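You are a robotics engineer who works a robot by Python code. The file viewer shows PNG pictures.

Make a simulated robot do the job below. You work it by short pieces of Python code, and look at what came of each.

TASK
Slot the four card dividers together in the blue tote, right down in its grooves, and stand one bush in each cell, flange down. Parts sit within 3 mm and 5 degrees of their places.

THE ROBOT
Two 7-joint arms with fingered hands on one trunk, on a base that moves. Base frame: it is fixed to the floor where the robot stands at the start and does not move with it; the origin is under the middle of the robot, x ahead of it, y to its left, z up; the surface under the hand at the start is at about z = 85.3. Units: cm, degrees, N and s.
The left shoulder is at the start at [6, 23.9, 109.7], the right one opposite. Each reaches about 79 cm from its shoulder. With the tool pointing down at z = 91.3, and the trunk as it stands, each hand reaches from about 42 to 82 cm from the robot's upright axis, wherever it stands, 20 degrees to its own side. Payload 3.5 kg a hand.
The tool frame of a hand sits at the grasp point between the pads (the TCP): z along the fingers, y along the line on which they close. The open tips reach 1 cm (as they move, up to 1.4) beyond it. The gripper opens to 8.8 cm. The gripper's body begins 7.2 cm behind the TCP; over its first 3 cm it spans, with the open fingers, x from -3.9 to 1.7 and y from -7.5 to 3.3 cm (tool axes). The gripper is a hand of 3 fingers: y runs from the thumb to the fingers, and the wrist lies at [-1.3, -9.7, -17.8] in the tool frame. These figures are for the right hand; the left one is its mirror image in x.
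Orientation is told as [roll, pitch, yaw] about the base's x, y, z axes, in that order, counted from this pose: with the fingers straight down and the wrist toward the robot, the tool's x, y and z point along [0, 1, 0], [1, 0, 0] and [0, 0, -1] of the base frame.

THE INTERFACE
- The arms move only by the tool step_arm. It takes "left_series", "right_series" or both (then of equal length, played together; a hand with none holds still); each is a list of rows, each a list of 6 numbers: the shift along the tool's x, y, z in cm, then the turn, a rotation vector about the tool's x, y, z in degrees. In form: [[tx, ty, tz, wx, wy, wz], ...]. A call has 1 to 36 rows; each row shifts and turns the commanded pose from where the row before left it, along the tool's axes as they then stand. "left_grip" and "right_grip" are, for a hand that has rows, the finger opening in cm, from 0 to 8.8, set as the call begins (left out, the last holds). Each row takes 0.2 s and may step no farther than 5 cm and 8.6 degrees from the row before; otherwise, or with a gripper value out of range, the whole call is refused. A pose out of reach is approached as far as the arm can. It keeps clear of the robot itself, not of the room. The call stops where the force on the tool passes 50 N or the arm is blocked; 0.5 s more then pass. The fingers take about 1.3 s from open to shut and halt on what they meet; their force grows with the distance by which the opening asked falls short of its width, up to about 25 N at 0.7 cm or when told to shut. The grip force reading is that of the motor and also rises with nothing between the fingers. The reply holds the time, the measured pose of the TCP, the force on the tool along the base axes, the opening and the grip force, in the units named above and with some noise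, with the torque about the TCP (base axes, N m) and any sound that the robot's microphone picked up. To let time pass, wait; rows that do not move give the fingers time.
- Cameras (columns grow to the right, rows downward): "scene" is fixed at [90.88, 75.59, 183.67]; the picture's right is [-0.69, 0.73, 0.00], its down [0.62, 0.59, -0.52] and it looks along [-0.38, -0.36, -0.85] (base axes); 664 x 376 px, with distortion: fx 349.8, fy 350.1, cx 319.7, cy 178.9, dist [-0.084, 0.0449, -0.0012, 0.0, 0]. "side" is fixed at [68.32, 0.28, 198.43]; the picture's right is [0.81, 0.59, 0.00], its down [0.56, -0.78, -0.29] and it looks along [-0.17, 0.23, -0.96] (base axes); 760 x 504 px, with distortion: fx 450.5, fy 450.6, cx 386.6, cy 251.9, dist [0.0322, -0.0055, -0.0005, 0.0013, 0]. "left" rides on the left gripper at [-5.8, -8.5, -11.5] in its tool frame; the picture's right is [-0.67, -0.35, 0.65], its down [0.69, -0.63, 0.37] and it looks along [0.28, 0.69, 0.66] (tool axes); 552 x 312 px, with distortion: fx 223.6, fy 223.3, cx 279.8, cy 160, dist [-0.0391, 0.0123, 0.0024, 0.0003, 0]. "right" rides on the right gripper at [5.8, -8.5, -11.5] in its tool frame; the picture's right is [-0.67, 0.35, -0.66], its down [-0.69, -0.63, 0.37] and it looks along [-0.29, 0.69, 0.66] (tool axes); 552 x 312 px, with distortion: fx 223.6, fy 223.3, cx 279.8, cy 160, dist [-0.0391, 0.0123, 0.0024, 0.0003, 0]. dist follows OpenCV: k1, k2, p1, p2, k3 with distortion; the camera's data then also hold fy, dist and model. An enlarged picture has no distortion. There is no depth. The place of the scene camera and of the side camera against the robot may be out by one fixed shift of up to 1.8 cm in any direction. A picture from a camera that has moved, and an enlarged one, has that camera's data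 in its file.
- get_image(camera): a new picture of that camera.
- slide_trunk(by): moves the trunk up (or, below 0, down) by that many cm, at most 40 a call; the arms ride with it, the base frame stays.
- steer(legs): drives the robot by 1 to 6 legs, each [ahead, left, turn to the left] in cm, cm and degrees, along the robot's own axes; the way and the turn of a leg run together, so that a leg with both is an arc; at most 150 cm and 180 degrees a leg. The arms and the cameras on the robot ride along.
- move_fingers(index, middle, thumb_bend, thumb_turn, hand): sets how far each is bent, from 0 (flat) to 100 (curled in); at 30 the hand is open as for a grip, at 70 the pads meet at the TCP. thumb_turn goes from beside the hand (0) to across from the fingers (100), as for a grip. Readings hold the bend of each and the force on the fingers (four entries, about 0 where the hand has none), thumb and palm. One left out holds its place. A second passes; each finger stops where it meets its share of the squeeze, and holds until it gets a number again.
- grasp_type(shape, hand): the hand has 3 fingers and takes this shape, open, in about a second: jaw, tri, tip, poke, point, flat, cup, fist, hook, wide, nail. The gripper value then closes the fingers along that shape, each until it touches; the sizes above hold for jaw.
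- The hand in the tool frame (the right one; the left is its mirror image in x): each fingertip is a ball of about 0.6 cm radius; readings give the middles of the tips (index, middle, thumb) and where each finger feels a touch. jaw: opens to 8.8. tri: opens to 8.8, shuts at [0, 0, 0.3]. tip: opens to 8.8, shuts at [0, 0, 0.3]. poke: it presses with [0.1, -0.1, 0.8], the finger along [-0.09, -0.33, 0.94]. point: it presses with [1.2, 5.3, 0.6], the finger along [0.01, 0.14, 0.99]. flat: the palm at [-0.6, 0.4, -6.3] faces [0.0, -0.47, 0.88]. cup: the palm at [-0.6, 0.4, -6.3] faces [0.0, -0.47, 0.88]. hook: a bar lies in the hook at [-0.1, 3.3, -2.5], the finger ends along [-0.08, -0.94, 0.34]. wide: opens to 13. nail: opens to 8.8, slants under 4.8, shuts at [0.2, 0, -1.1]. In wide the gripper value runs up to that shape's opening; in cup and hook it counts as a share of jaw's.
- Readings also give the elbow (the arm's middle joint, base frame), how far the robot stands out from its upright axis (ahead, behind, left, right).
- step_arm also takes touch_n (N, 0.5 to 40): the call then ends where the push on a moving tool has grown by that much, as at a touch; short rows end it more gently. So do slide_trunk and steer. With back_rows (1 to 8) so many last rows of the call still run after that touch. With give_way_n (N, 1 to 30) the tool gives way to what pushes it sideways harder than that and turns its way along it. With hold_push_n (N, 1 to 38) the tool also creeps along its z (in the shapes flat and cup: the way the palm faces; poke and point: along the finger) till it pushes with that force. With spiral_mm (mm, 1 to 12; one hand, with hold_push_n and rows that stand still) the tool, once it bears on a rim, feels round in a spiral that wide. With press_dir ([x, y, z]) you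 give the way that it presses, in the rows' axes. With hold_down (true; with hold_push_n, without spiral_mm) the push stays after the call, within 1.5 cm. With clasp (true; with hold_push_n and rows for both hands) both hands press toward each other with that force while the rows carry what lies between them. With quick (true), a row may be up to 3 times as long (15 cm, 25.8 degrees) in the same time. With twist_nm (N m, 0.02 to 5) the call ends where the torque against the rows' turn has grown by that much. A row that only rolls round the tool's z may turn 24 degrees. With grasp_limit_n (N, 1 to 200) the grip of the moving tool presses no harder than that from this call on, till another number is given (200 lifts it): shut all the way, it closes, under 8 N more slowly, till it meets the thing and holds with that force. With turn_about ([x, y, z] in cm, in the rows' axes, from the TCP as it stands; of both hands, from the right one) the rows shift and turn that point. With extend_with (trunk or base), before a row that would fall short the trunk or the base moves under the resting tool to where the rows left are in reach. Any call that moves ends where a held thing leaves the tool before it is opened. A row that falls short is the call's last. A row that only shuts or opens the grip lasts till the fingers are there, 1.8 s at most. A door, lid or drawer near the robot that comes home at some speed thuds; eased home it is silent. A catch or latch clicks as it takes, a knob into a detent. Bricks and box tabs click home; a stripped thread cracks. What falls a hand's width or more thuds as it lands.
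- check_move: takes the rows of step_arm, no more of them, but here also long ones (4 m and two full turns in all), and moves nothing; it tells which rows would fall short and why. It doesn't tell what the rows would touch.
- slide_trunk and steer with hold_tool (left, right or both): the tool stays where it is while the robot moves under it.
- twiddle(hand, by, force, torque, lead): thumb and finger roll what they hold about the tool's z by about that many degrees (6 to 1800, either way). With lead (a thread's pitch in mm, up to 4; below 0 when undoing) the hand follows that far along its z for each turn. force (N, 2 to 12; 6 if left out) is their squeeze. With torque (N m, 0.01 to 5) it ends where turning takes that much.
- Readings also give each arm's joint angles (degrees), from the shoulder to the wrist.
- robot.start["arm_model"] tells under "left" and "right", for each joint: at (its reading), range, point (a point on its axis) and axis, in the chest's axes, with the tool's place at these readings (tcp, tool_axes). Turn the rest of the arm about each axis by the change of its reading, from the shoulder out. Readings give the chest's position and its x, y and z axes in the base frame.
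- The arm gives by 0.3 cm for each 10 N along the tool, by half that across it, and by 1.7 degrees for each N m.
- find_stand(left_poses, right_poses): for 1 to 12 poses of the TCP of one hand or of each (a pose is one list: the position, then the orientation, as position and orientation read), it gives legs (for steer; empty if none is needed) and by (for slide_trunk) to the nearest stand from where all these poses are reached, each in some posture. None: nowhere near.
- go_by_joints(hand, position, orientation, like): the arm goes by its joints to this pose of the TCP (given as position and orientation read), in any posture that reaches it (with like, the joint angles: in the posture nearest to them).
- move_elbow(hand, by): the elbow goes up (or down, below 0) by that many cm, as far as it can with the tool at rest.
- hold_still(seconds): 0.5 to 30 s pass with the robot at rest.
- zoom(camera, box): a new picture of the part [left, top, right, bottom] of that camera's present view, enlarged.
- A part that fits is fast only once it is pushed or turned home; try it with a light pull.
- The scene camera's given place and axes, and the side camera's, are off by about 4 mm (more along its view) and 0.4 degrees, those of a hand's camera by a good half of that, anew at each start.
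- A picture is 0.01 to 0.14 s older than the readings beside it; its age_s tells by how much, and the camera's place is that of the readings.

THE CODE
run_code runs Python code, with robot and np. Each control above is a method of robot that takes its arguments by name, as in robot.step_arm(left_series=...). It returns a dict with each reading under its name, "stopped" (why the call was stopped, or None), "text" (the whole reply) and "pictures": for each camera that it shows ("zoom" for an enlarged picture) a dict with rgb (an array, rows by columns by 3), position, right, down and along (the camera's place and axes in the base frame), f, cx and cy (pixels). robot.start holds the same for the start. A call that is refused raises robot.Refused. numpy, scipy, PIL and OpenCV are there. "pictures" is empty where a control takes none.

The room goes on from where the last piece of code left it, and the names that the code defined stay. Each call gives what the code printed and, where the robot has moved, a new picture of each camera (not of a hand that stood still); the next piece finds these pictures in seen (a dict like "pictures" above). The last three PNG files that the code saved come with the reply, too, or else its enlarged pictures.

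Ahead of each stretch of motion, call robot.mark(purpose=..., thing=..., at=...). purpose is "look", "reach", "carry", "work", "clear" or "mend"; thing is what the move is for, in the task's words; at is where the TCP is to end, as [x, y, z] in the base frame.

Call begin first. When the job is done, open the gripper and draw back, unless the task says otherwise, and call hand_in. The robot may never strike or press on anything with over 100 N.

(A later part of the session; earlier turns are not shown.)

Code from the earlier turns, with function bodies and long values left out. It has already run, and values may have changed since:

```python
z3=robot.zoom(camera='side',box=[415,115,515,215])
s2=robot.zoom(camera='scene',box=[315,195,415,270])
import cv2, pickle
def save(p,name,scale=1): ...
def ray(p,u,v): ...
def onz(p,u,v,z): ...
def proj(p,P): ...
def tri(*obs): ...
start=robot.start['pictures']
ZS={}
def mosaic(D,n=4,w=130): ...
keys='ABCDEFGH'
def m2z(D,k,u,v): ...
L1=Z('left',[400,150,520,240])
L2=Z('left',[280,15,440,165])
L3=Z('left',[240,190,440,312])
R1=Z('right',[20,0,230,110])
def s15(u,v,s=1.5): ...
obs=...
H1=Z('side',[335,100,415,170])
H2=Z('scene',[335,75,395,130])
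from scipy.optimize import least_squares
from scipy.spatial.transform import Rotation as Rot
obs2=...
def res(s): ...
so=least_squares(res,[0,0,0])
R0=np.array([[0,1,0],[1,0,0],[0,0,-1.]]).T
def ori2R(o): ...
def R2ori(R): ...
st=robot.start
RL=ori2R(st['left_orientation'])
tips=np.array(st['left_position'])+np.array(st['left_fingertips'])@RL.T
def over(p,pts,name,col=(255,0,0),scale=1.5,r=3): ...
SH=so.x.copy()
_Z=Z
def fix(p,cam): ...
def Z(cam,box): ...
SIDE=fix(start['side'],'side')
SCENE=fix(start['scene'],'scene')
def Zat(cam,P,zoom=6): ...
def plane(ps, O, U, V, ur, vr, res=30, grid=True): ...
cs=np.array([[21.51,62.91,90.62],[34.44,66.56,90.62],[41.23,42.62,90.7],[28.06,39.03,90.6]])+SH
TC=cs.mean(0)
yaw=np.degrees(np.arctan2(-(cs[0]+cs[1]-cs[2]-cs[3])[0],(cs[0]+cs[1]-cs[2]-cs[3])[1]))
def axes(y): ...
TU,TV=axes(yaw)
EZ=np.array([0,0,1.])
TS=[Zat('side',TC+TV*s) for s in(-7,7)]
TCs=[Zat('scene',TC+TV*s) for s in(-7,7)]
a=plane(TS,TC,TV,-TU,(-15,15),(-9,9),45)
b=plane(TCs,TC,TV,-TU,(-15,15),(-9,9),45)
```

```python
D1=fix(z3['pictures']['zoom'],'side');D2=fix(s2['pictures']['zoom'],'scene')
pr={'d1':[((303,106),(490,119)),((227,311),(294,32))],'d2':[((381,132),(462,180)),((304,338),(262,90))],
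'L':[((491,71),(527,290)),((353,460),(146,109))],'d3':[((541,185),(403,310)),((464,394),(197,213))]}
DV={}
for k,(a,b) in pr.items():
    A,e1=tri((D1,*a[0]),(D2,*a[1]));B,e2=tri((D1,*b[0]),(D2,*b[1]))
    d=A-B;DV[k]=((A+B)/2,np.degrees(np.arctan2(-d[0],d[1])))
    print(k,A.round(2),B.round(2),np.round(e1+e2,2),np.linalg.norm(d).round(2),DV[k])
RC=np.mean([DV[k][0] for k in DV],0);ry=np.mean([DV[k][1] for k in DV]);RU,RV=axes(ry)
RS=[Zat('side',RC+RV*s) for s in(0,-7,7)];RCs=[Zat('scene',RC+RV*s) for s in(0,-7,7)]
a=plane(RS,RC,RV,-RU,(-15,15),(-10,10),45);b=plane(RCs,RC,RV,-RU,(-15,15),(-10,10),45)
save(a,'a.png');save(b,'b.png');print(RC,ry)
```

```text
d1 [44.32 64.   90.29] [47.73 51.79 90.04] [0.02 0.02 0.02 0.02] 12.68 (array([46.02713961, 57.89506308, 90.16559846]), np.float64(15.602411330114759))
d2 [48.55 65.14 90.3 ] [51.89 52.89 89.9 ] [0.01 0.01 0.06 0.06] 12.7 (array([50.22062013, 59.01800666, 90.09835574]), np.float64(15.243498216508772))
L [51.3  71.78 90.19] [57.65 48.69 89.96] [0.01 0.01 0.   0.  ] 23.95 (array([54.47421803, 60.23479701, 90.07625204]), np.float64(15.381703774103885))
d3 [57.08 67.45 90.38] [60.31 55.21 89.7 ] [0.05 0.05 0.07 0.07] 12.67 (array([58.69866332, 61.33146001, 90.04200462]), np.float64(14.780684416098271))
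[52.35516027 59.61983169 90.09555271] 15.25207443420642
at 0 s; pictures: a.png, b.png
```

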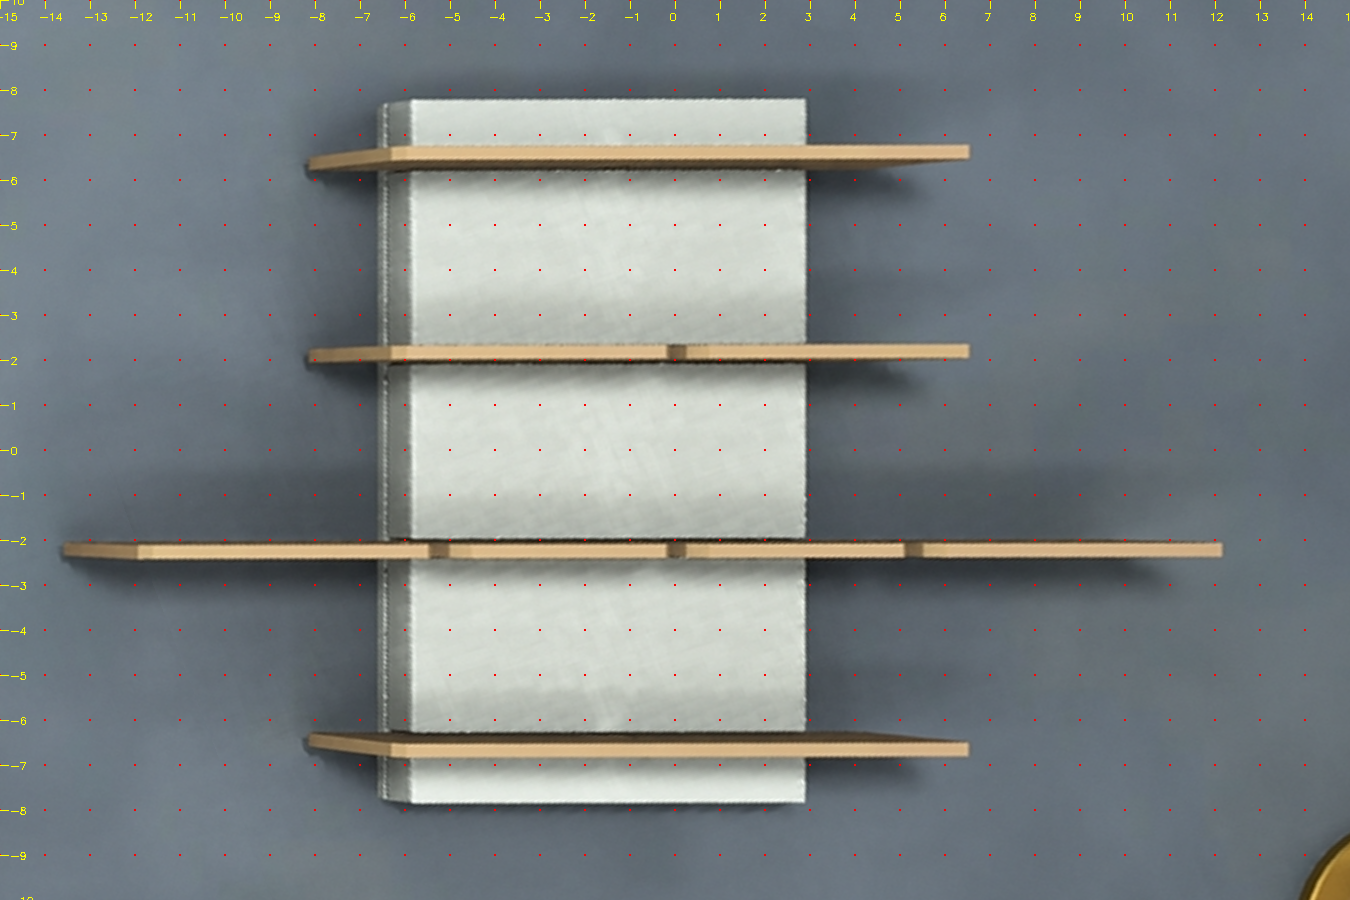

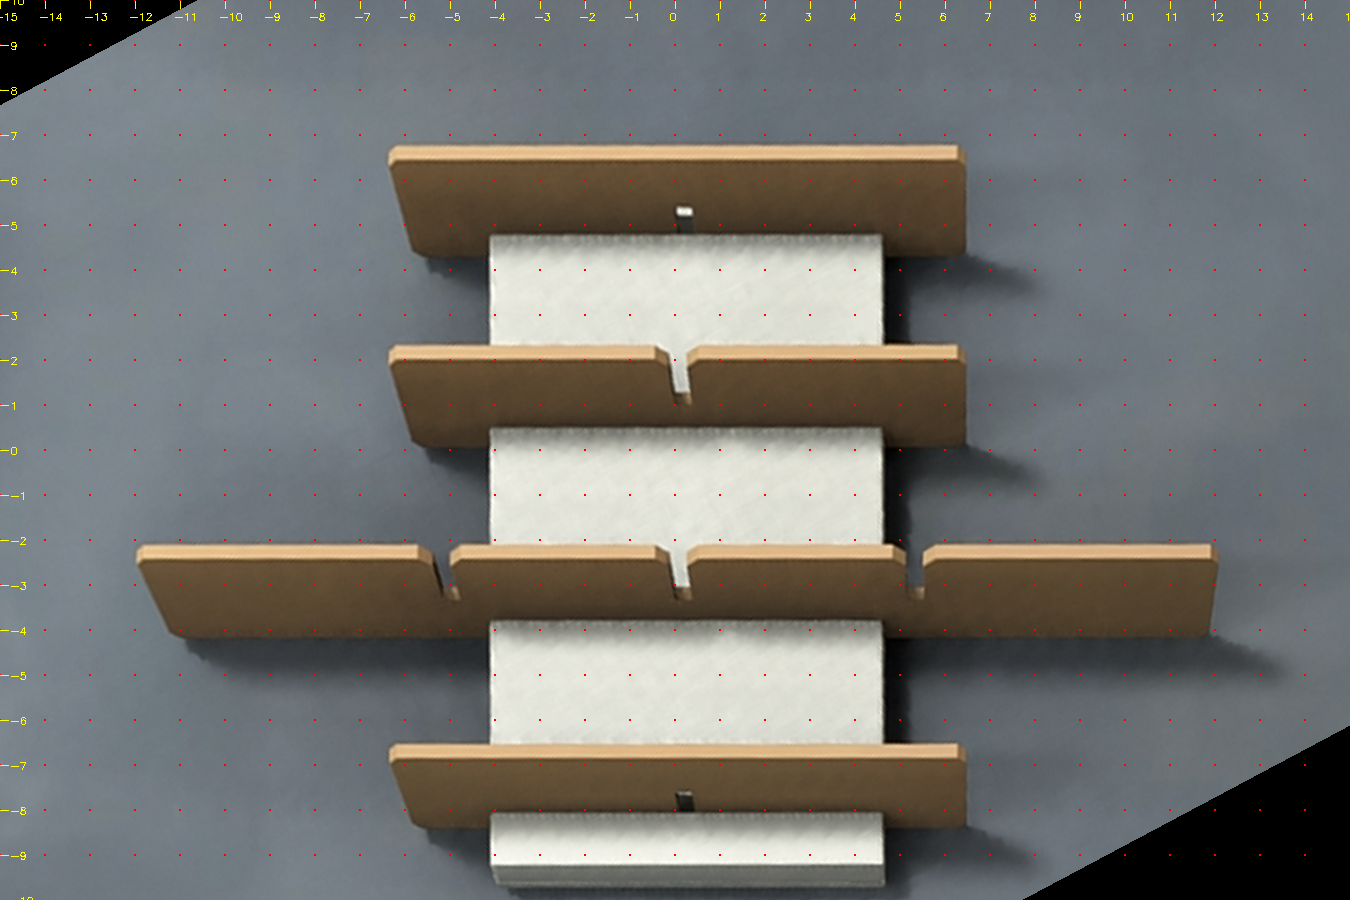

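```python
a=plane(RCs,RC+RU*(2.24+0.15)-EZ*RC[2],RV,EZ,(-13,13),(84,92),50)
b=plane(RCs,RC+RU*(6.65+0.15)-EZ*RC[2],RV,EZ,(-13,13),(84,92),50)
c=plane(TCs,TC-TU*6.1-EZ*TC[2],TV,EZ,(-13,13),(84,92),50)
save(np.vstack([a,b,c]),'a.png')
BP={'A':[32.12,28.59],'B':[53.97,37.86],'C':[70.16,55.56],'D':[57.85,80.18],'E':[44.55,81.96],'F':[28.26,72.45],'G':[62.26,16.07],'H':[69.35,-15.25]}
BP={k:np.array(v+[0.])+SH*[1,1,0] for k,v in BP.items()}
T=[];T2_=[]
for k in keys:
    p=fix(ZS[k],'side')
    T.append(plane(p,BP[k]+EZ*90.98,[1,0,0],[0,1,0],(-4,4),(-4,4),45))
    T2_.append(plane(p,BP[k]+EZ*85.75,[1,0,0],[0,1,0],(-4,4),(-4,4),45))
save(np.vstack([np.hstack(T[:4]),np.hstack(T[4:])]),'b.png')
save(np.vstack([np.hstack(T2_[:4]),np.hstack(T2_[4:])]),'c.png')
```

```text
at 0 s; pictures: a.png, b.png, c.png
```

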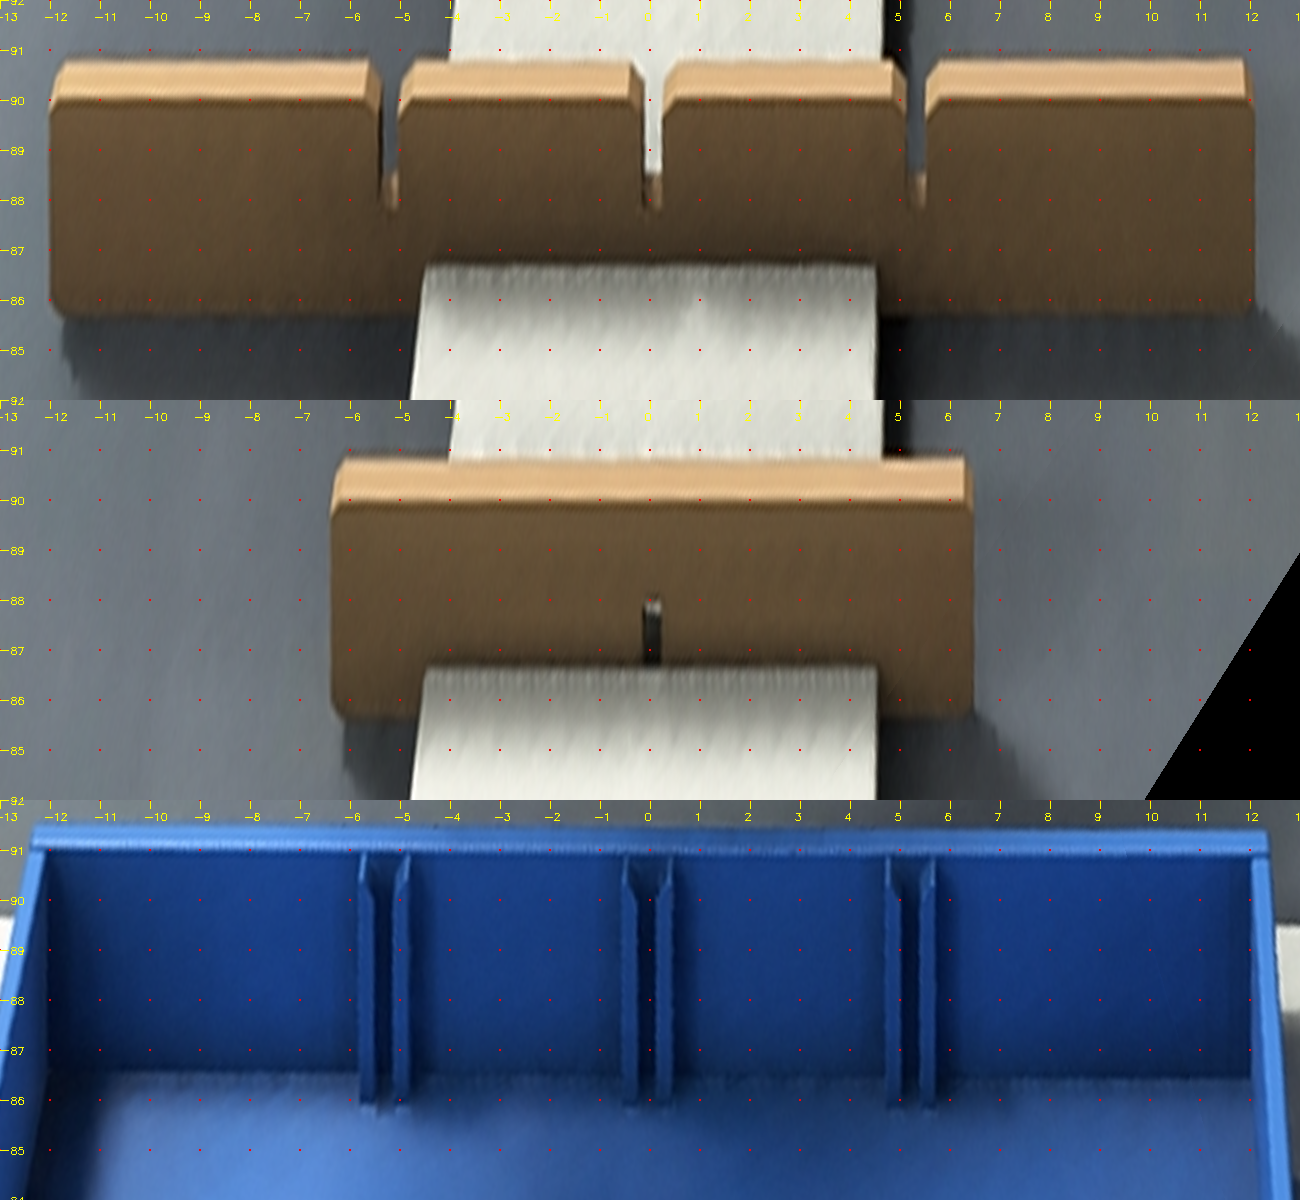

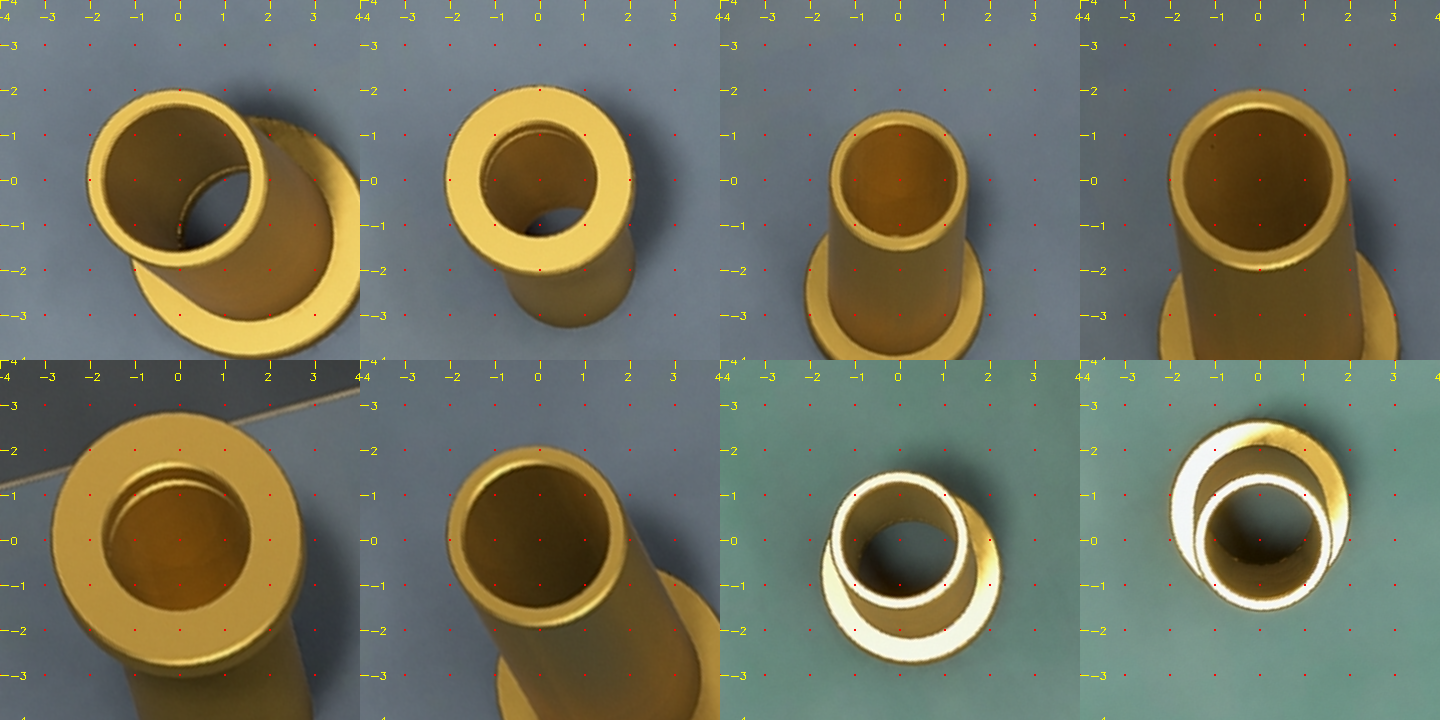

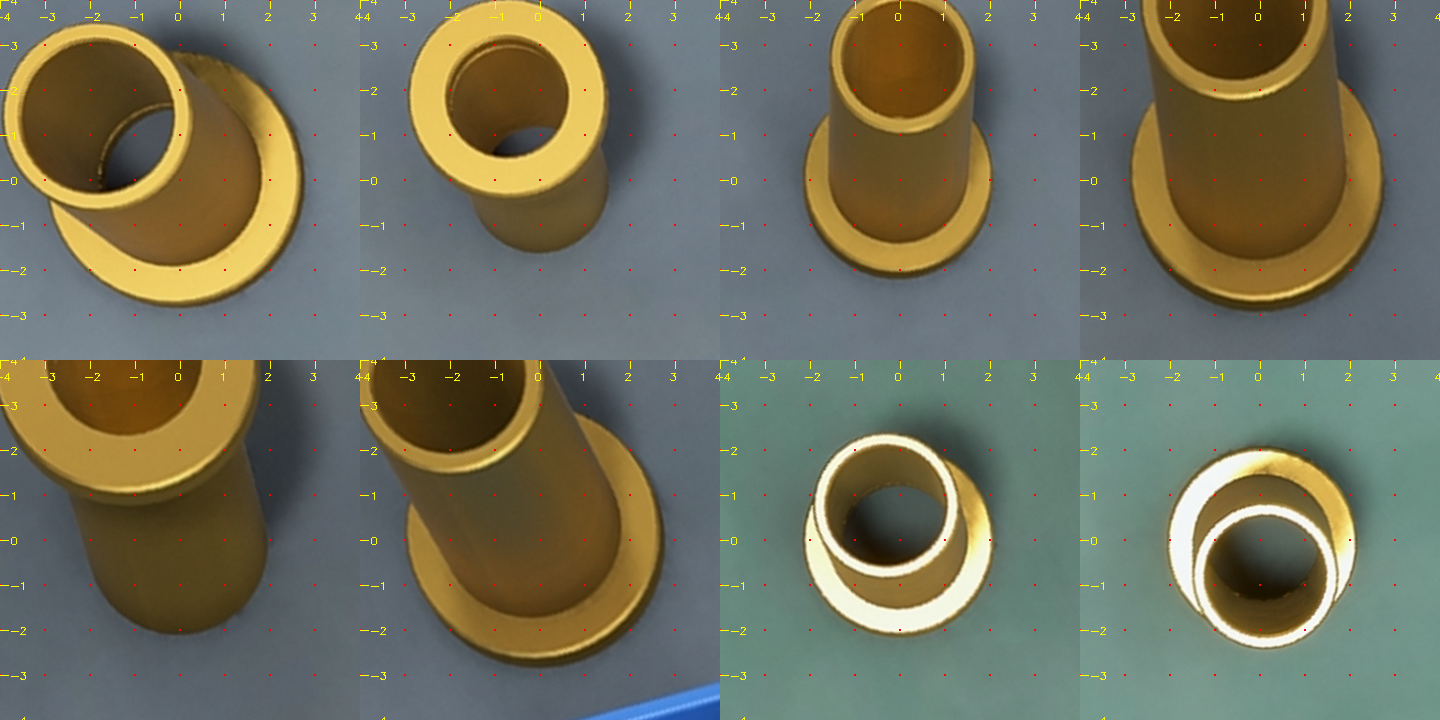

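```python
def tv(P): 
    P=np.array(P);return np.array([P@RU0,P@RV0,P[2]]).round(1)
RU0,RV0=axes(15.4)
print('bench leg foot',onz(SCENE,466,103,0),tv(onz(SCENE,466,103,0)))
print('drum',tv(onz(SCENE,590,140,0)),'cabinet',tv(onz(SCENE,580,238,0)))
for n,a,b in [('board tl',(543,237),(294,212)),('board tr',(484,448),(121,148)),('board bl',(450,250),(293,218)),('board br',(398,409),(152,206))]:
    X,e=tri((SIDE,*a),(SCENE,*b));print(n,X.round(1),tv(X),np.round(e,1))
for n,a in [('tab1',(388,47)),('tab2',(583,108)),('tab3',(192,481)),('bl',(450,250)),('br',(398,409))]: print(n,tv(onz(SIDE,*a,85.3)))
save(Z('scene',[260,0,560,170]),'a.png',1.6);save(Z('side',[0,0,330,380]),'b.png',1.6);save(Z('side',[260,220,560,490]),'c.png',1.6)
```

```text
bench leg foot [-108.67389772   33.49686682    0.        ] [-95.9  61.2   0. ]
drum [-103.9  146.8    0. ] cabinet [-24.9 148.8   0. ]
board tl [ 73.4  46.4 109.9] [ 83.1  25.3 109.9] [4.4 4.4]
board tr [ 88.3   3.3 112.2] [ 86.  -20.2 112.2] [0.2 0.2]
board bl [62.5 39.3 83.8] [70.7 21.2 83.8] [0.7 0.7]
board br [83.  -1.7 76.6] [ 79.6 -23.7  76.6] [8.9 8.9]
tab1 [32.5 75.1 85.3]
tab2 [92.2 74.7 85.3]
tab3 [ 32.6 -51.   85.3]
bl [70.1 21.1 85.3]
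br [ 70.9 -20.5  85.3]
at 0 s; pictures: a.png, b.png, c.png
```

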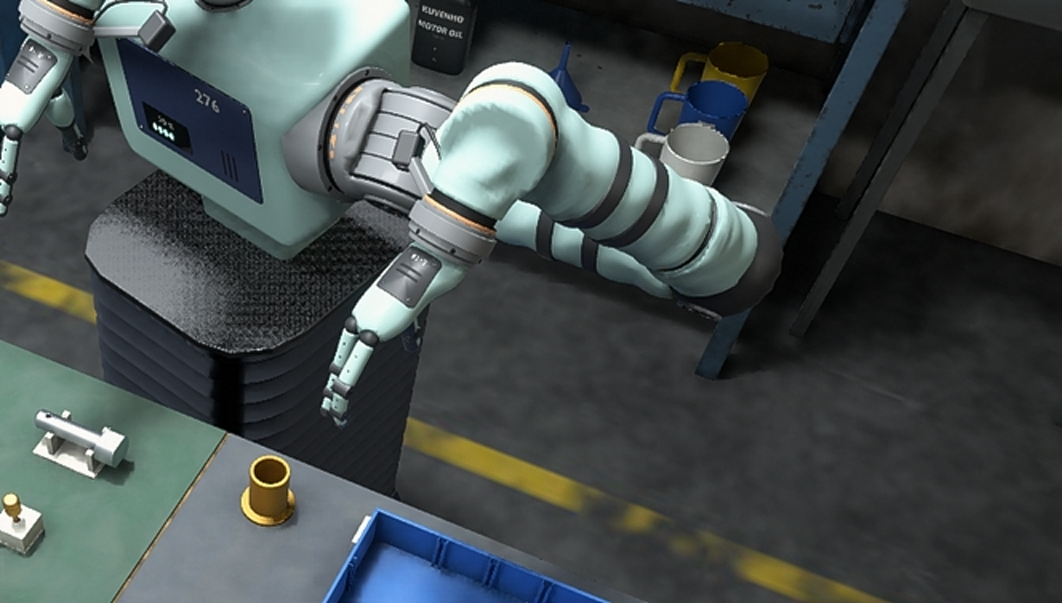

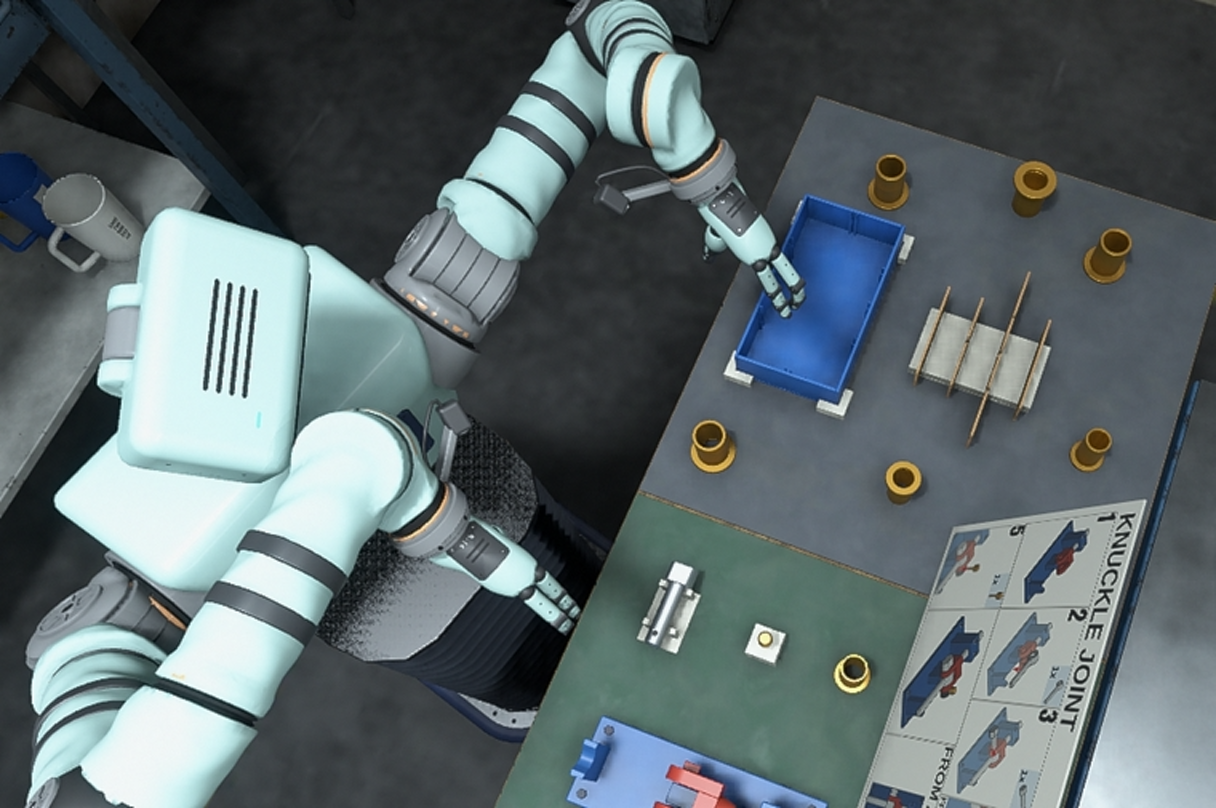

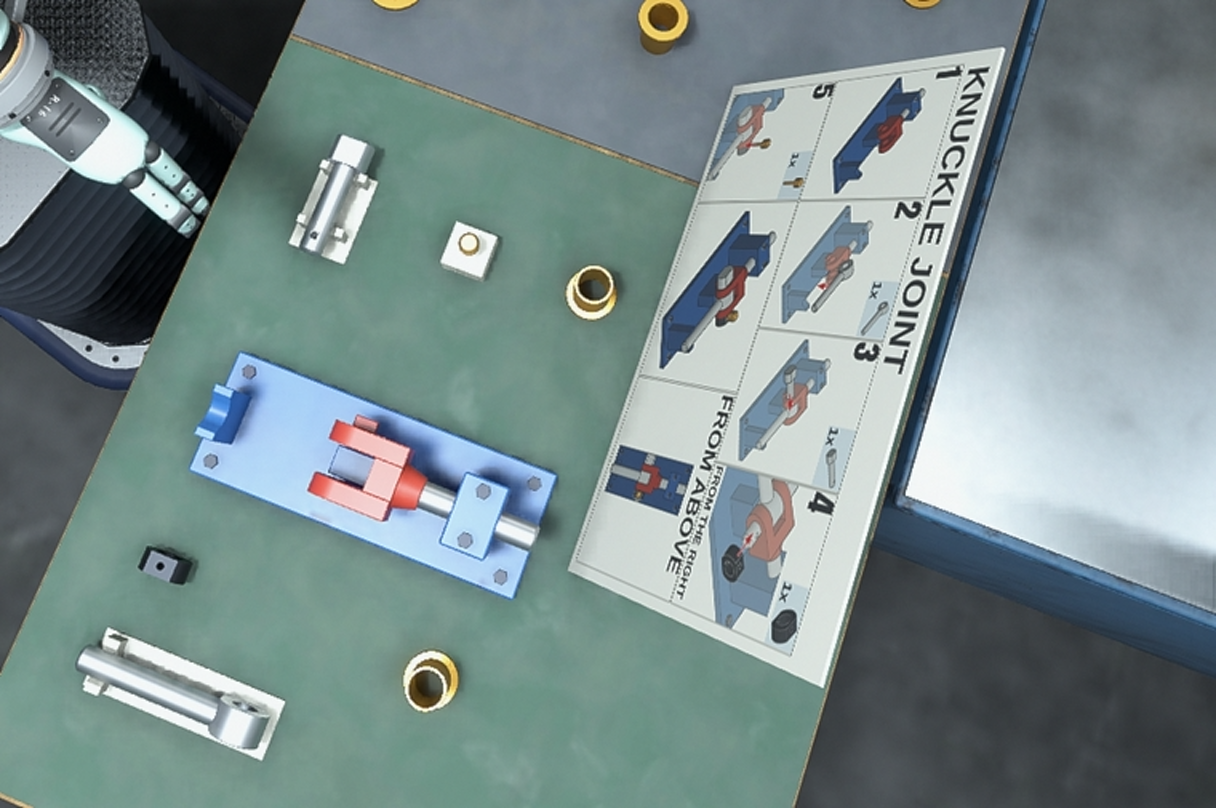

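```python
AM=robot.start['arm_model']
def chest(r): return np.array(r['chest position']),np.array(r['chest axes']).T
def rotm(a,t):
    K=np.array([[0,-a[2],a[1]],[a[2],0,-a[0]],[-a[1],a[0],0]]);return np.eye(3)+np.sin(t)*K+(1-np.cos(t))*K@K
MD={h:dict(at=np.array(m['at']),P=np.array(m['point']),A=np.array([np.array(a)/np.linalg.norm(a) for a in m['axis']]),tcp=np.array(m['tcp']),R=Rot.from_matrix(np.array(m['tool_axes']).T).as_matrix(),rg=np.array(m['range'])) for h,m in AM.items()}
def fk(h,q,ch,full=False):
    m=MD[h];R=ch[1].copy();t=ch[0].copy();Ps=[];As=[]
    for i in range(7):
        Ps.append(R@m['P'][i]+t);As.append(R@m['A'][i])
        Ri=rotm(m['A'][i],np.radians(q[i]-m['at'][i]))
        t=t+R@(m['P'][i]-Ri@m['P'][i]);R=R@Ri
    p=R@m['tcp']+t;Rt=R@m['R']
    if full: return p,Rt,np.array(Ps),np.array(As)
    return p,Rt
def ik(h,p,R,ch,q0,it=60,center=0.0):
    m=MD[h];q=np.array(q0,float);lo,hi=m['rg'][:,0]+2,m['rg'][:,1]-2
    for k in range(it):
        pp,RR,Ps,As=fk(h,q,ch,True)
        e=np.r_[p-pp,20*Rot.from_matrix(R@RR.T).as_rotvec()]
        if np.linalg.norm(e)<0.02 and (center==0 or k>it//2): break
        J=np.vstack([np.cross(As,pp-Ps).T,20*As.T])
        act=np.ones(7)
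        for _ in range(2):
            Ja=J*act;Jp=Ja.T@np.linalg.inv(Ja@Ja.T+1.0*np.eye(6));dq=np.degrees(Jp@e)
            if center and k<it//2:
                x=(q-(lo+hi)/2)/((hi-lo)/2);g=-center*x**5*act;N=np.eye(7)-np.linalg.pinv(Ja)@Ja;dq+=N@g
            bad=((q<=lo+1e-6)&(dq<0))|((q>=hi-1e-6)&(dq>0))
            if not bad.any():break
            act[bad]=0
        s=np.abs(dq).max()
        if s>12:dq*=12/s
        q=np.clip(q+dq,lo,hi)
    pp,RR,Ps,As=fk(h,q,ch,True)
    e=np.r_[p-pp,20*Rot.from_matrix(R@RR.T).as_rotvec()]
    return q,np.linalg.norm(e),Ps
CH0=chest(st)
for h in('left','right'):
    p,R,Ps,As=fk(h,st[h+'_joint angles'],CH0,True);print(p.round(2),R2ori(R).round(1),Ps.round(1))
print('base corner',tv(onz(SIDE,245,349,20)),tv(onz(SIDE,290,262,20)))
print(robot.check_move(left_series=[[0,20,15,0,0,0]]))
print(robot.find_stand(left_poses=[[*BP['C'][:2],91,0,0,15],[*BP['D'][:2],91,0,0,15],[*TC[:2],89,0,0,15],[*TC[:2],89,0,0,-75]],right_poses=[[*TC[:2],89,0,0,105],[*BP['G'][:2],91,0,0,15]]))
```

```text
[ 31.91  39.76 111.75] [-0.1 -0.1 -0. ] [[  6.9  17.3 109.2]
 [  5.9  24.  109.7]
 [  4.3  32.8 110. ]
 [  2.5  53.9 112.9]
 [  9.4  51.4 119.1]
 [ 22.2  41.  129.5]
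 [ 25.5  41.  125.1]]
[ 34.55   2.99 112.45] [-0.9  1.3 -1.5] [[  6.9 -17.3 109.2]
 [  8.9 -23.  112.3]
 [ 15.5 -24.7 118.2]
 [ 31.1 -25.8 132.5]
 [ 30.6 -16.2 133.2]
 [ 25.2   2.2 130.5]
 [ 28.4   2.1 126. ]]
base corner [ 10.4 -23.   20. ] [12.3 15.  20. ]
{'stopped': None, 'text': 'every row is in reach\nleft fingertips at the last pose, as now bent (base frame): [[57.0, 39.3, 96.4], [57.1, 40.7, 96.3], [47.1, 39.8, 96.5]]', 'every row is in reach': '', 'left fingertips at the last pose, as now bent (base frame)': [[57.0, 39.3, 96.4], [57.1, 40.7, 96.3], [47.1, 39.8, 96.5]], 'pictures': {}}
{'stopped': None, 'text': 'legs: None\nby: None', 'legs': None, 'by': None, 'pictures': {}}
at 0 s; pictures: scene, side
```

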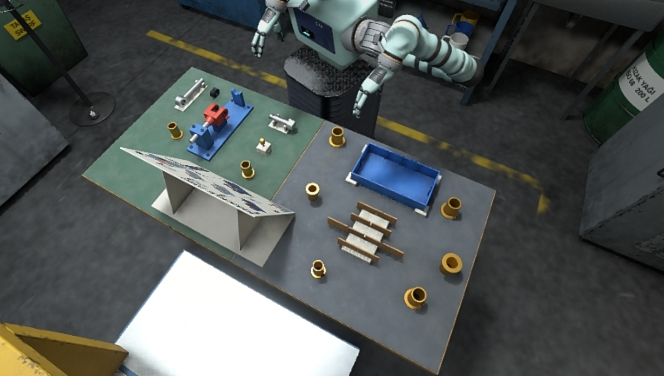

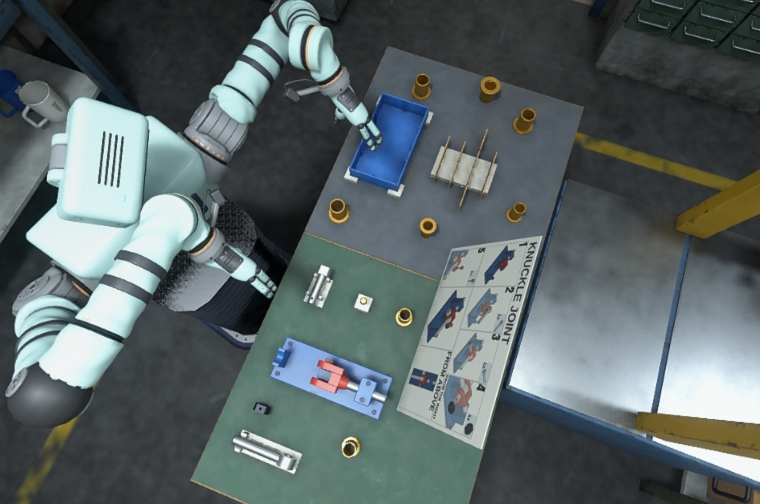

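```python
Y0=15.4;RW=Rot.from_euler('z',Y0,degrees=True).as_matrix()   # table frame -> base frame
def W(u,v,z): return RW@np.array([u,v,z],float)
def Tt(P): return RW.T@np.array(P,float)
def down(yaw): return RW@Rot.from_euler('z',yaw,degrees=True).as_matrix()@R0
def chest_at(u0,v0,hd=0,ch=CH0,base=(0.11,-0.33,-0.1)):
    Rb=Rot.from_euler('z',base[2],degrees=True).as_matrix();pl=Rb.T@(ch[0]-[base[0],base[1],0]);Rl=Rb.T@ch[1]
    Rn=Rot.from_euler('z',Y0+hd,degrees=True).as_matrix();return W(u0,v0,0)+Rn@pl,Rn@Rl
rng=np.random.default_rng(0)
def margin(h,q): return np.min(np.minimum(q-MD[h]['rg'][:,0],MD[h]['rg'][:,1]-q))
def sols(h,p,R,ch,n=12):
    out=[]
    for i in range(n):
        q0=rng.uniform(MD[h]['rg'][:,0],MD[h]['rg'][:,1])*0.8
        q,e,Ps=ik(h,p,R,ch,q0,it=50,center=8)
        if e<0.1: out.append((margin(h,q),q,Ps))
    return sorted(out,key=lambda s:-s[0])
import time;t0=time.time()
ch=chest_at(0,42)
for h,yaws in(('left',(0,-45,-90,45)),('right',(0,45,90))):
    for y in yaws:
        S=sols(h,W(44.8,43.8,89),down(y),ch)
        print(h,y,len(S))
        seen_=[]
        for m_,q,Ps in S:
            sg=(q[5]>0,q[4]>0)
            if sg in seen_: continue
            seen_.append(sg);print('   ',round(m_),q.round(0),'elbow',Tt(Ps[3]).round(0))
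print(time.time()-t0)
```

```text
left 0 5
    22 [  81.   35.  -66.  122.   88. -128.  140.] elbow [ 38.  74. 104.]
    18 [ 119.   39. -105.  122. -146.   85.  -86.] elbow [ 37.  70. 122.]
left -45 7
    23 [  43.    4.  -18.  121.   77. -139.   55.] elbow [26. 64. 85.]
    10 [ 39. -13.  -9. 120. 126. 149. 102.] elbow [22. 57. 84.]
    9 [  72.   45.  -56.  122. -153.   88. -163.] elbow [ 35.  80. 102.]
left -90 7
    37 [ 63.  36. -39. 107. 108. -96.   8.] elbow [33. 77. 96.]
    33 [  62.   35.  -38.  107. -131.   97.  129.] elbow [33. 77. 96.]
    3 [ 140.   33. -144.  107.   37.   27.   56.] elbow [ 33.  66. 130.]
    2 [ 134.   40. -135.  107. -162.  -21.  -86.] elbow [ 34.  70. 128.]
left 45 3
    37 [ 124.   25. -106.  107. -127.  104.  -63.] elbow [ 37.  62. 122.]
    2 [ 142.   16. -124.  106.  121.  -76.  170.] elbow [ 32.  56. 129.]
right 0 7
    26 [ 102.   35.  -86.  118.   87. -107.  143.] elbow [ 39.  15. 113.]
    18 [ 146.   20. -129.  117. -124.   50.  -58.] elbow [ 31.  27. 131.]
    6 [ 40. -17. -26. 116.  91. 150. 141.] elbow [21. 31. 85.]
right 45 7
    26 [  46.    4.  -23.  118.   73. -135.   57.] elbow [27. 21. 86.]
    18 [ 137.   35. -129.  119. -146.   26.  -81.] elbow [ 34.  18. 129.]
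right 90 7
    38 [105.  49. -94. 106. 121. -41. -12.] elbow [ 37.   8. 116.]
    29 [  77.   42.  -59.  105. -113.   73.  143.] elbow [ 36.   7. 103.]
    11 [ 136.   34. -136.  105. -148.  -21.  -94.] elbow [ 35.  19. 128.]
    2 [ 50.  -8.  -5. 104. 146. 162.  65.] elbow [27. 26. 87.]
3.1775496006011963
at 0 s; pictures: none, as the robot has not moved
```

```python
RB=Z('right',[0,150,290,311]);LB=Z('left',[400,180,551,311])
save(RB,'a.png',1.8);save(LB,'b.png',1.8)
SB=Z('side',[140,180,320,360]);CB=Z('scene',[270,35,400,150])
save(np.vstack([SB['rgb'][:,:664],CB['rgb']]),'c.png',1.4)
print(SB['rgb'].shape,CB['rgb'].shape)
```

```text
(505, 760, 3) (377, 664, 3)
at 0 s; pictures: a.png, b.png, c.png
```

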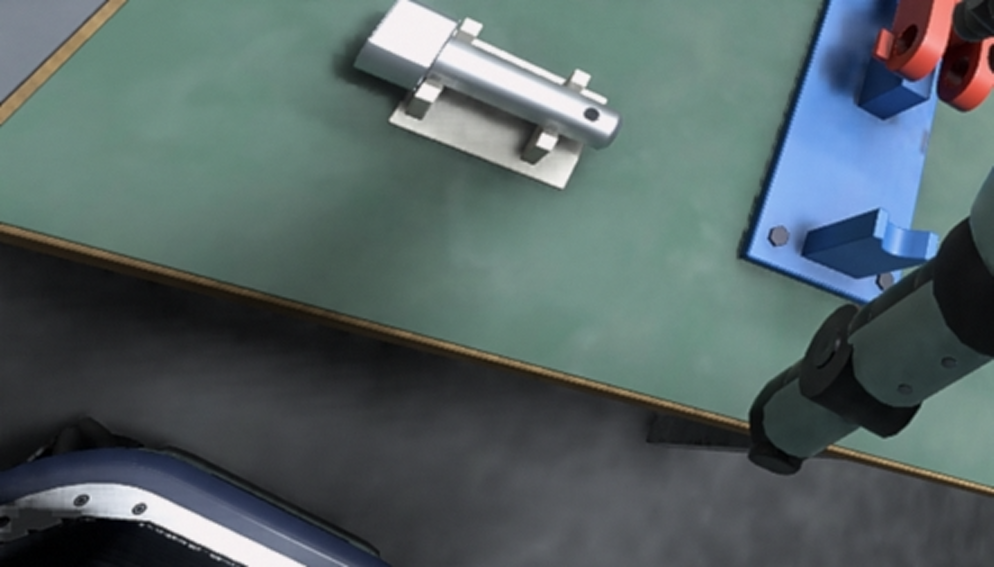

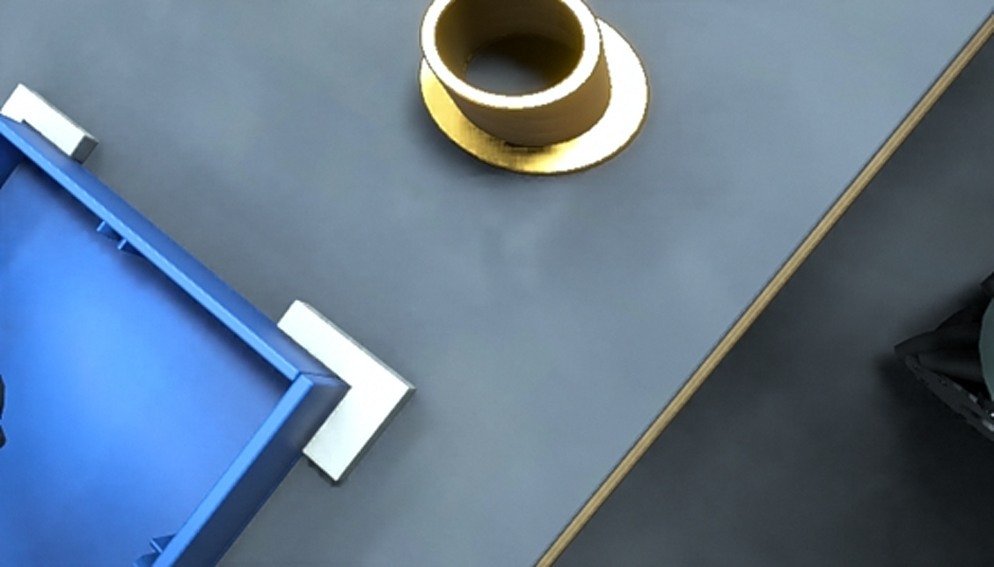

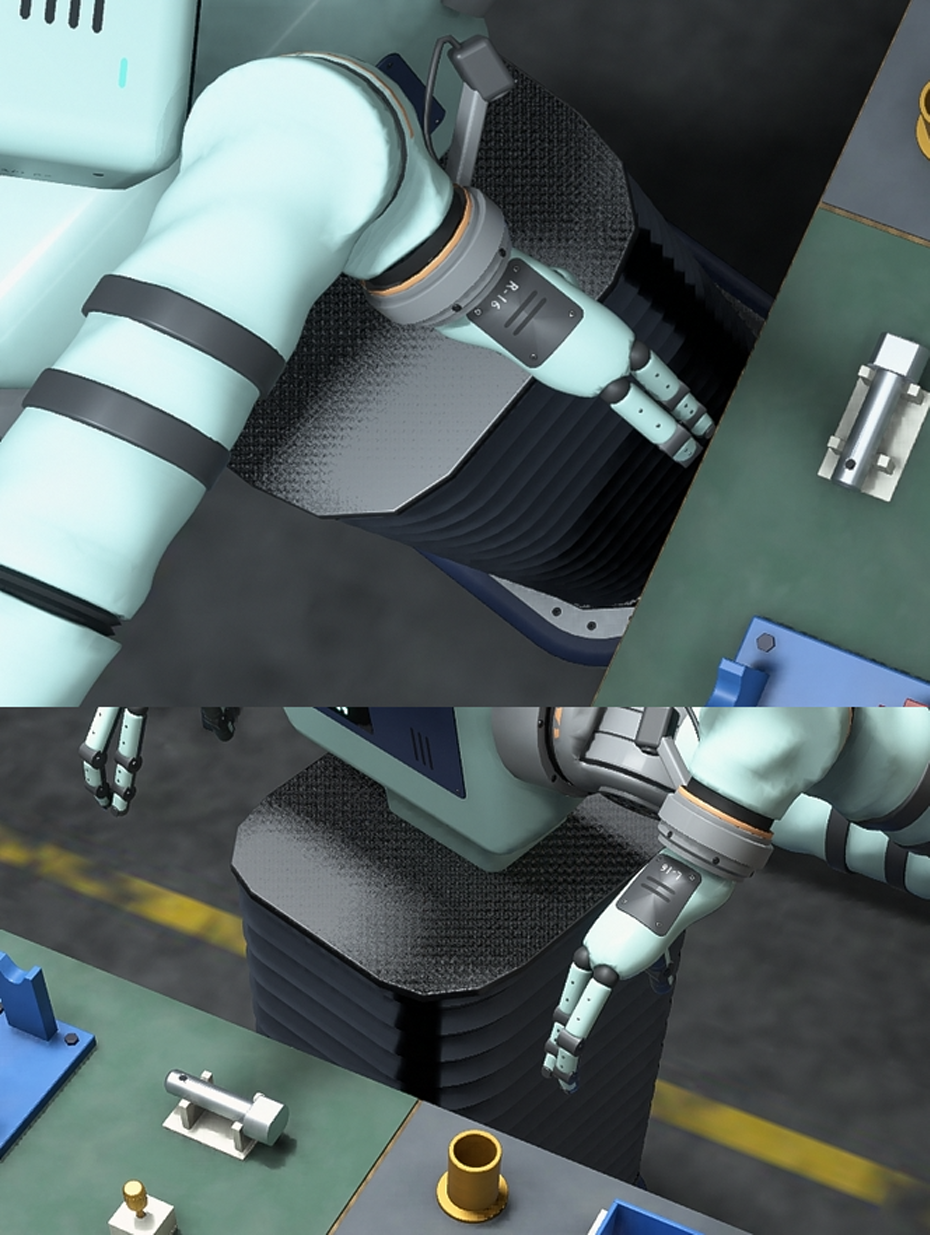

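```python
def sb(u,v): return (SB,u/1.4,v/1.4)
def cb(u,v): return (CB,u/1.4,v/1.4-505)
for a,b in [((636,232),(425,995)),((622,160),(500,984)),((393,513),(232,865)),((448,477),(250,893))]:
    X,e=tri(sb(*a),cb(*b));print(X.round(1),np.round(e,1))
for z in(5,15,25): print(z,onz(RB,150/1.8,448/1.8,z).round(1),onz(RB,380/1.8,555/1.8,z).round(1),onz(RB,85/1.8,418/1.8,z).round(1),onz(LB,895/1.8,350/1.8,z).round(1))
print('leg',tv(onz(RB,650/1.8,430/1.8,0)))
def pose(u,v,z,yaw): return [float(x) for x in [*W(u,v,z),0,0,Y0+yaw]]
for nm,L,Rr in [('C left',[pose(83,36.1,90.5,0)],None),('D left',[pose(77.7,63.1,90.5,0)],None),('C+D+tote',[pose(83,36.1,90.5,-20),pose(77.7,63.1,90.5,0),pose(44.8,43.8,89,-90)],None),('all',[pose(83,36.1,90.5,-20),pose(77.7,63.1,90.5,0),pose(44.8,43.8,89,-90)],[pose(44.8,43.8,89,90),pose(63.4,-31.9,90.5,-30)])]:
    kw=dict(left_poses=L)
    if Rr: kw['right_poses']=Rr
    print(nm,robot.find_stand(**kw)['text'])
```

```text
[18.4 11.8 83.9] [0.2 0.2]
[13.5 15.5 83.7] [0.8 0.8]
[ 18.3 -12.2  83.8] [0. 0.]
[19.6 -8.3 83.8] [0.1 0.1]
5 [22. 13.  5.] [ 22.5 -12.1   5. ] [21.9 19.2  5. ] [22.5 18.8  5. ]
15 [22.4 12.7 15. ] [ 22.9 -10.3  15. ] [22.3 18.4 15. ] [22.6 20.1 15. ]
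25 [22.8 12.4 25. ] [23.3 -8.5 25. ] [22.7 17.6 25. ] [22.7 21.4 25. ]
leg [ 36.8 -44.6   0. ]
C left legs: [[15.0, 7.5, 0.0]]
by: 0.0
D left legs: [[15.0, 22.5, 0.0]]
by: 0.0
C+D+tote legs: [[7.5, 22.5, 0.0], [0.0, 0.0, -15.0]]
by: 0.0
all legs: [[15.0, 22.5, 0.0], [0.0, 0.0, 15.0]]
by: 0.0
at 0 s; pictures: scene, side
```

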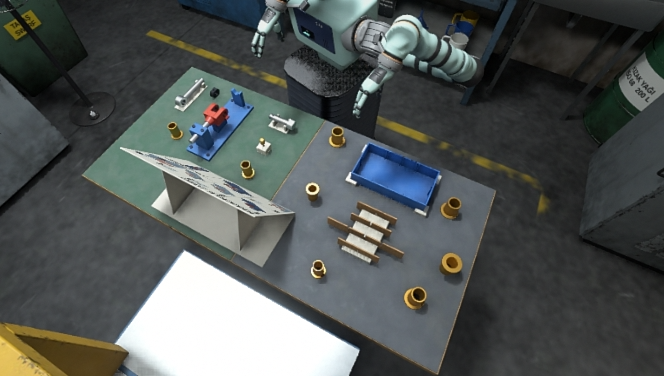

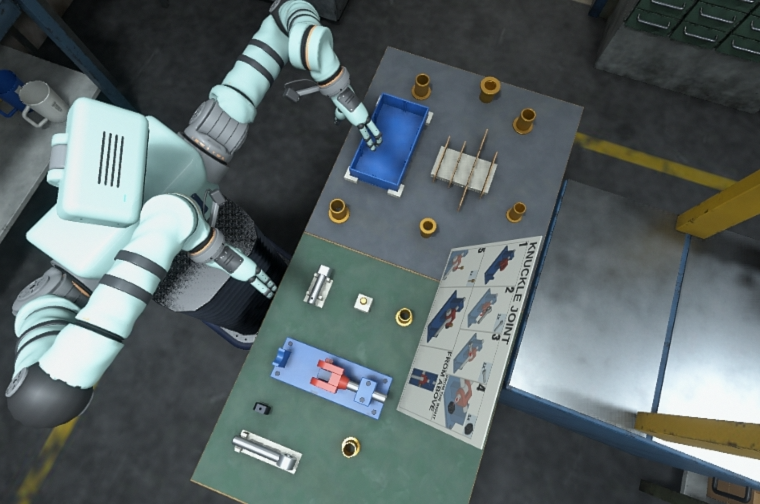

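```python
BT={k:Tt(v)[:2] for k,v in BP.items()};print({k:v.round(2) for k,v in BT.items()},Tt(TC),Tt(RC))
qn={'left':[np.array([63,36,-39,107,108,-96,8.]),np.array([20,60,0,60,100,-60,60.])],'right':[np.array([105,49,-94,106,121,-41,-12.]),np.array([102,35,-86,118,-124,60,-60.]),np.array([80,60,-60,60,-100,60,-60.])]}
def best(h,p,R,ch,n=4):
    out=[]
    for q0 in qn[h]+[rng.uniform(MD[h]['rg'][:,0],MD[h]['rg'][:,1])*0.7 for _ in range(n)]:
        q,e,Ps=ik(h,p,R,ch,q0,it=40,center=5)
        out.append((round(e,1) if e>0.1 else 0,-margin(h,q),q))
    out.sort(key=lambda s:s[:2]);return out[0]
t0=time.time()
for u0,v0 in[(7,26),(7,32),(7,38),(4,38)]:
    ch=chest_at(u0,v0);s=f'{u0},{v0}: '
    for h,k,yw in[('left','C',-15),('right','C',25),('left','D',5),('right','H',-40),('right','G',-10)]:
        e,m_,q=best(h,W(*BT[k],90.3),down(yw),ch);s+=f' {h[0]}{k} e{e} m{-m_:.0f} q4={q[3]:.0f};'
    for h,yw in[('left',0),('left',-90),('right',0),('right',90)]:
        e,m_,q=best(h,W(44.8,43.8,89),down(yw),ch);s+=f' {h[0]}T{yw} e{e} m{-m_:.0f} q4={q[3]:.0f};'
    print(s)
print(time.time()-t0)
```

```text
{'A': array([39.16, 20.22]), 'B': array([62.69, 23.36]), 'C': array([83.  , 36.12]), 'D': array([77.67, 63.13]), 'E': array([65.32, 68.38]), 'F': array([47.09, 63.53]), 'G': array([64.89,  0.15]), 'H': array([ 63.41, -31.93])} [44.80359899 43.76111117 90.59675124] [66.30778044 43.57597264 90.09555271]
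7,26:  lC e0 m20 q4=22; rC e4.7 m7 q4=9; lD e0 m58 q4=60; rH e0 m41 q4=79; rG e0 m37 q4=107; lT0 e0.7 m2 q4=142; lT-90 e0 m17 q4=127; rT0 e0 m26 q4=95; rT90 e0 m45 q4=97;
7,32:  lC e0.9 m16 q4=18; rC e3.0 m2 q4=4; lD e0 m63 q4=65; rH e0 m61 q4=63; rG e0 m39 q4=105; lT0 e1.5 m2 q4=142; lT-90 e0 m16 q4=128; rT0 e0 m34 q4=109; rT90 e0 m36 q4=108;
7,38:  lC e2.5 m2 q4=4; rC e1.4 m7 q4=9; lD e0 m65 q4=67; rH e0 m39 q4=41; rG e0 m43 q4=101; lT0 e0 m4 q4=140; lT-90 e0 m18 q4=126; rT0 e0 m22 q4=122; rT90 e0 m27 q4=117;
4,38:  lC e4.6 m7 q4=9; rC e3.9 m15 q4=17; lD e0 m52 q4=54; rH e0.1 m9 q4=11; rG e0 m51 q4=93; lT0 e0 m10 q4=134; lT-90 e0 m25 q4=119; rT0 e0 m27 q4=117; rT90 e0 m33 q4=111;
8.582367897033691
at 0 s; pictures: none, as the robot has not moved
```

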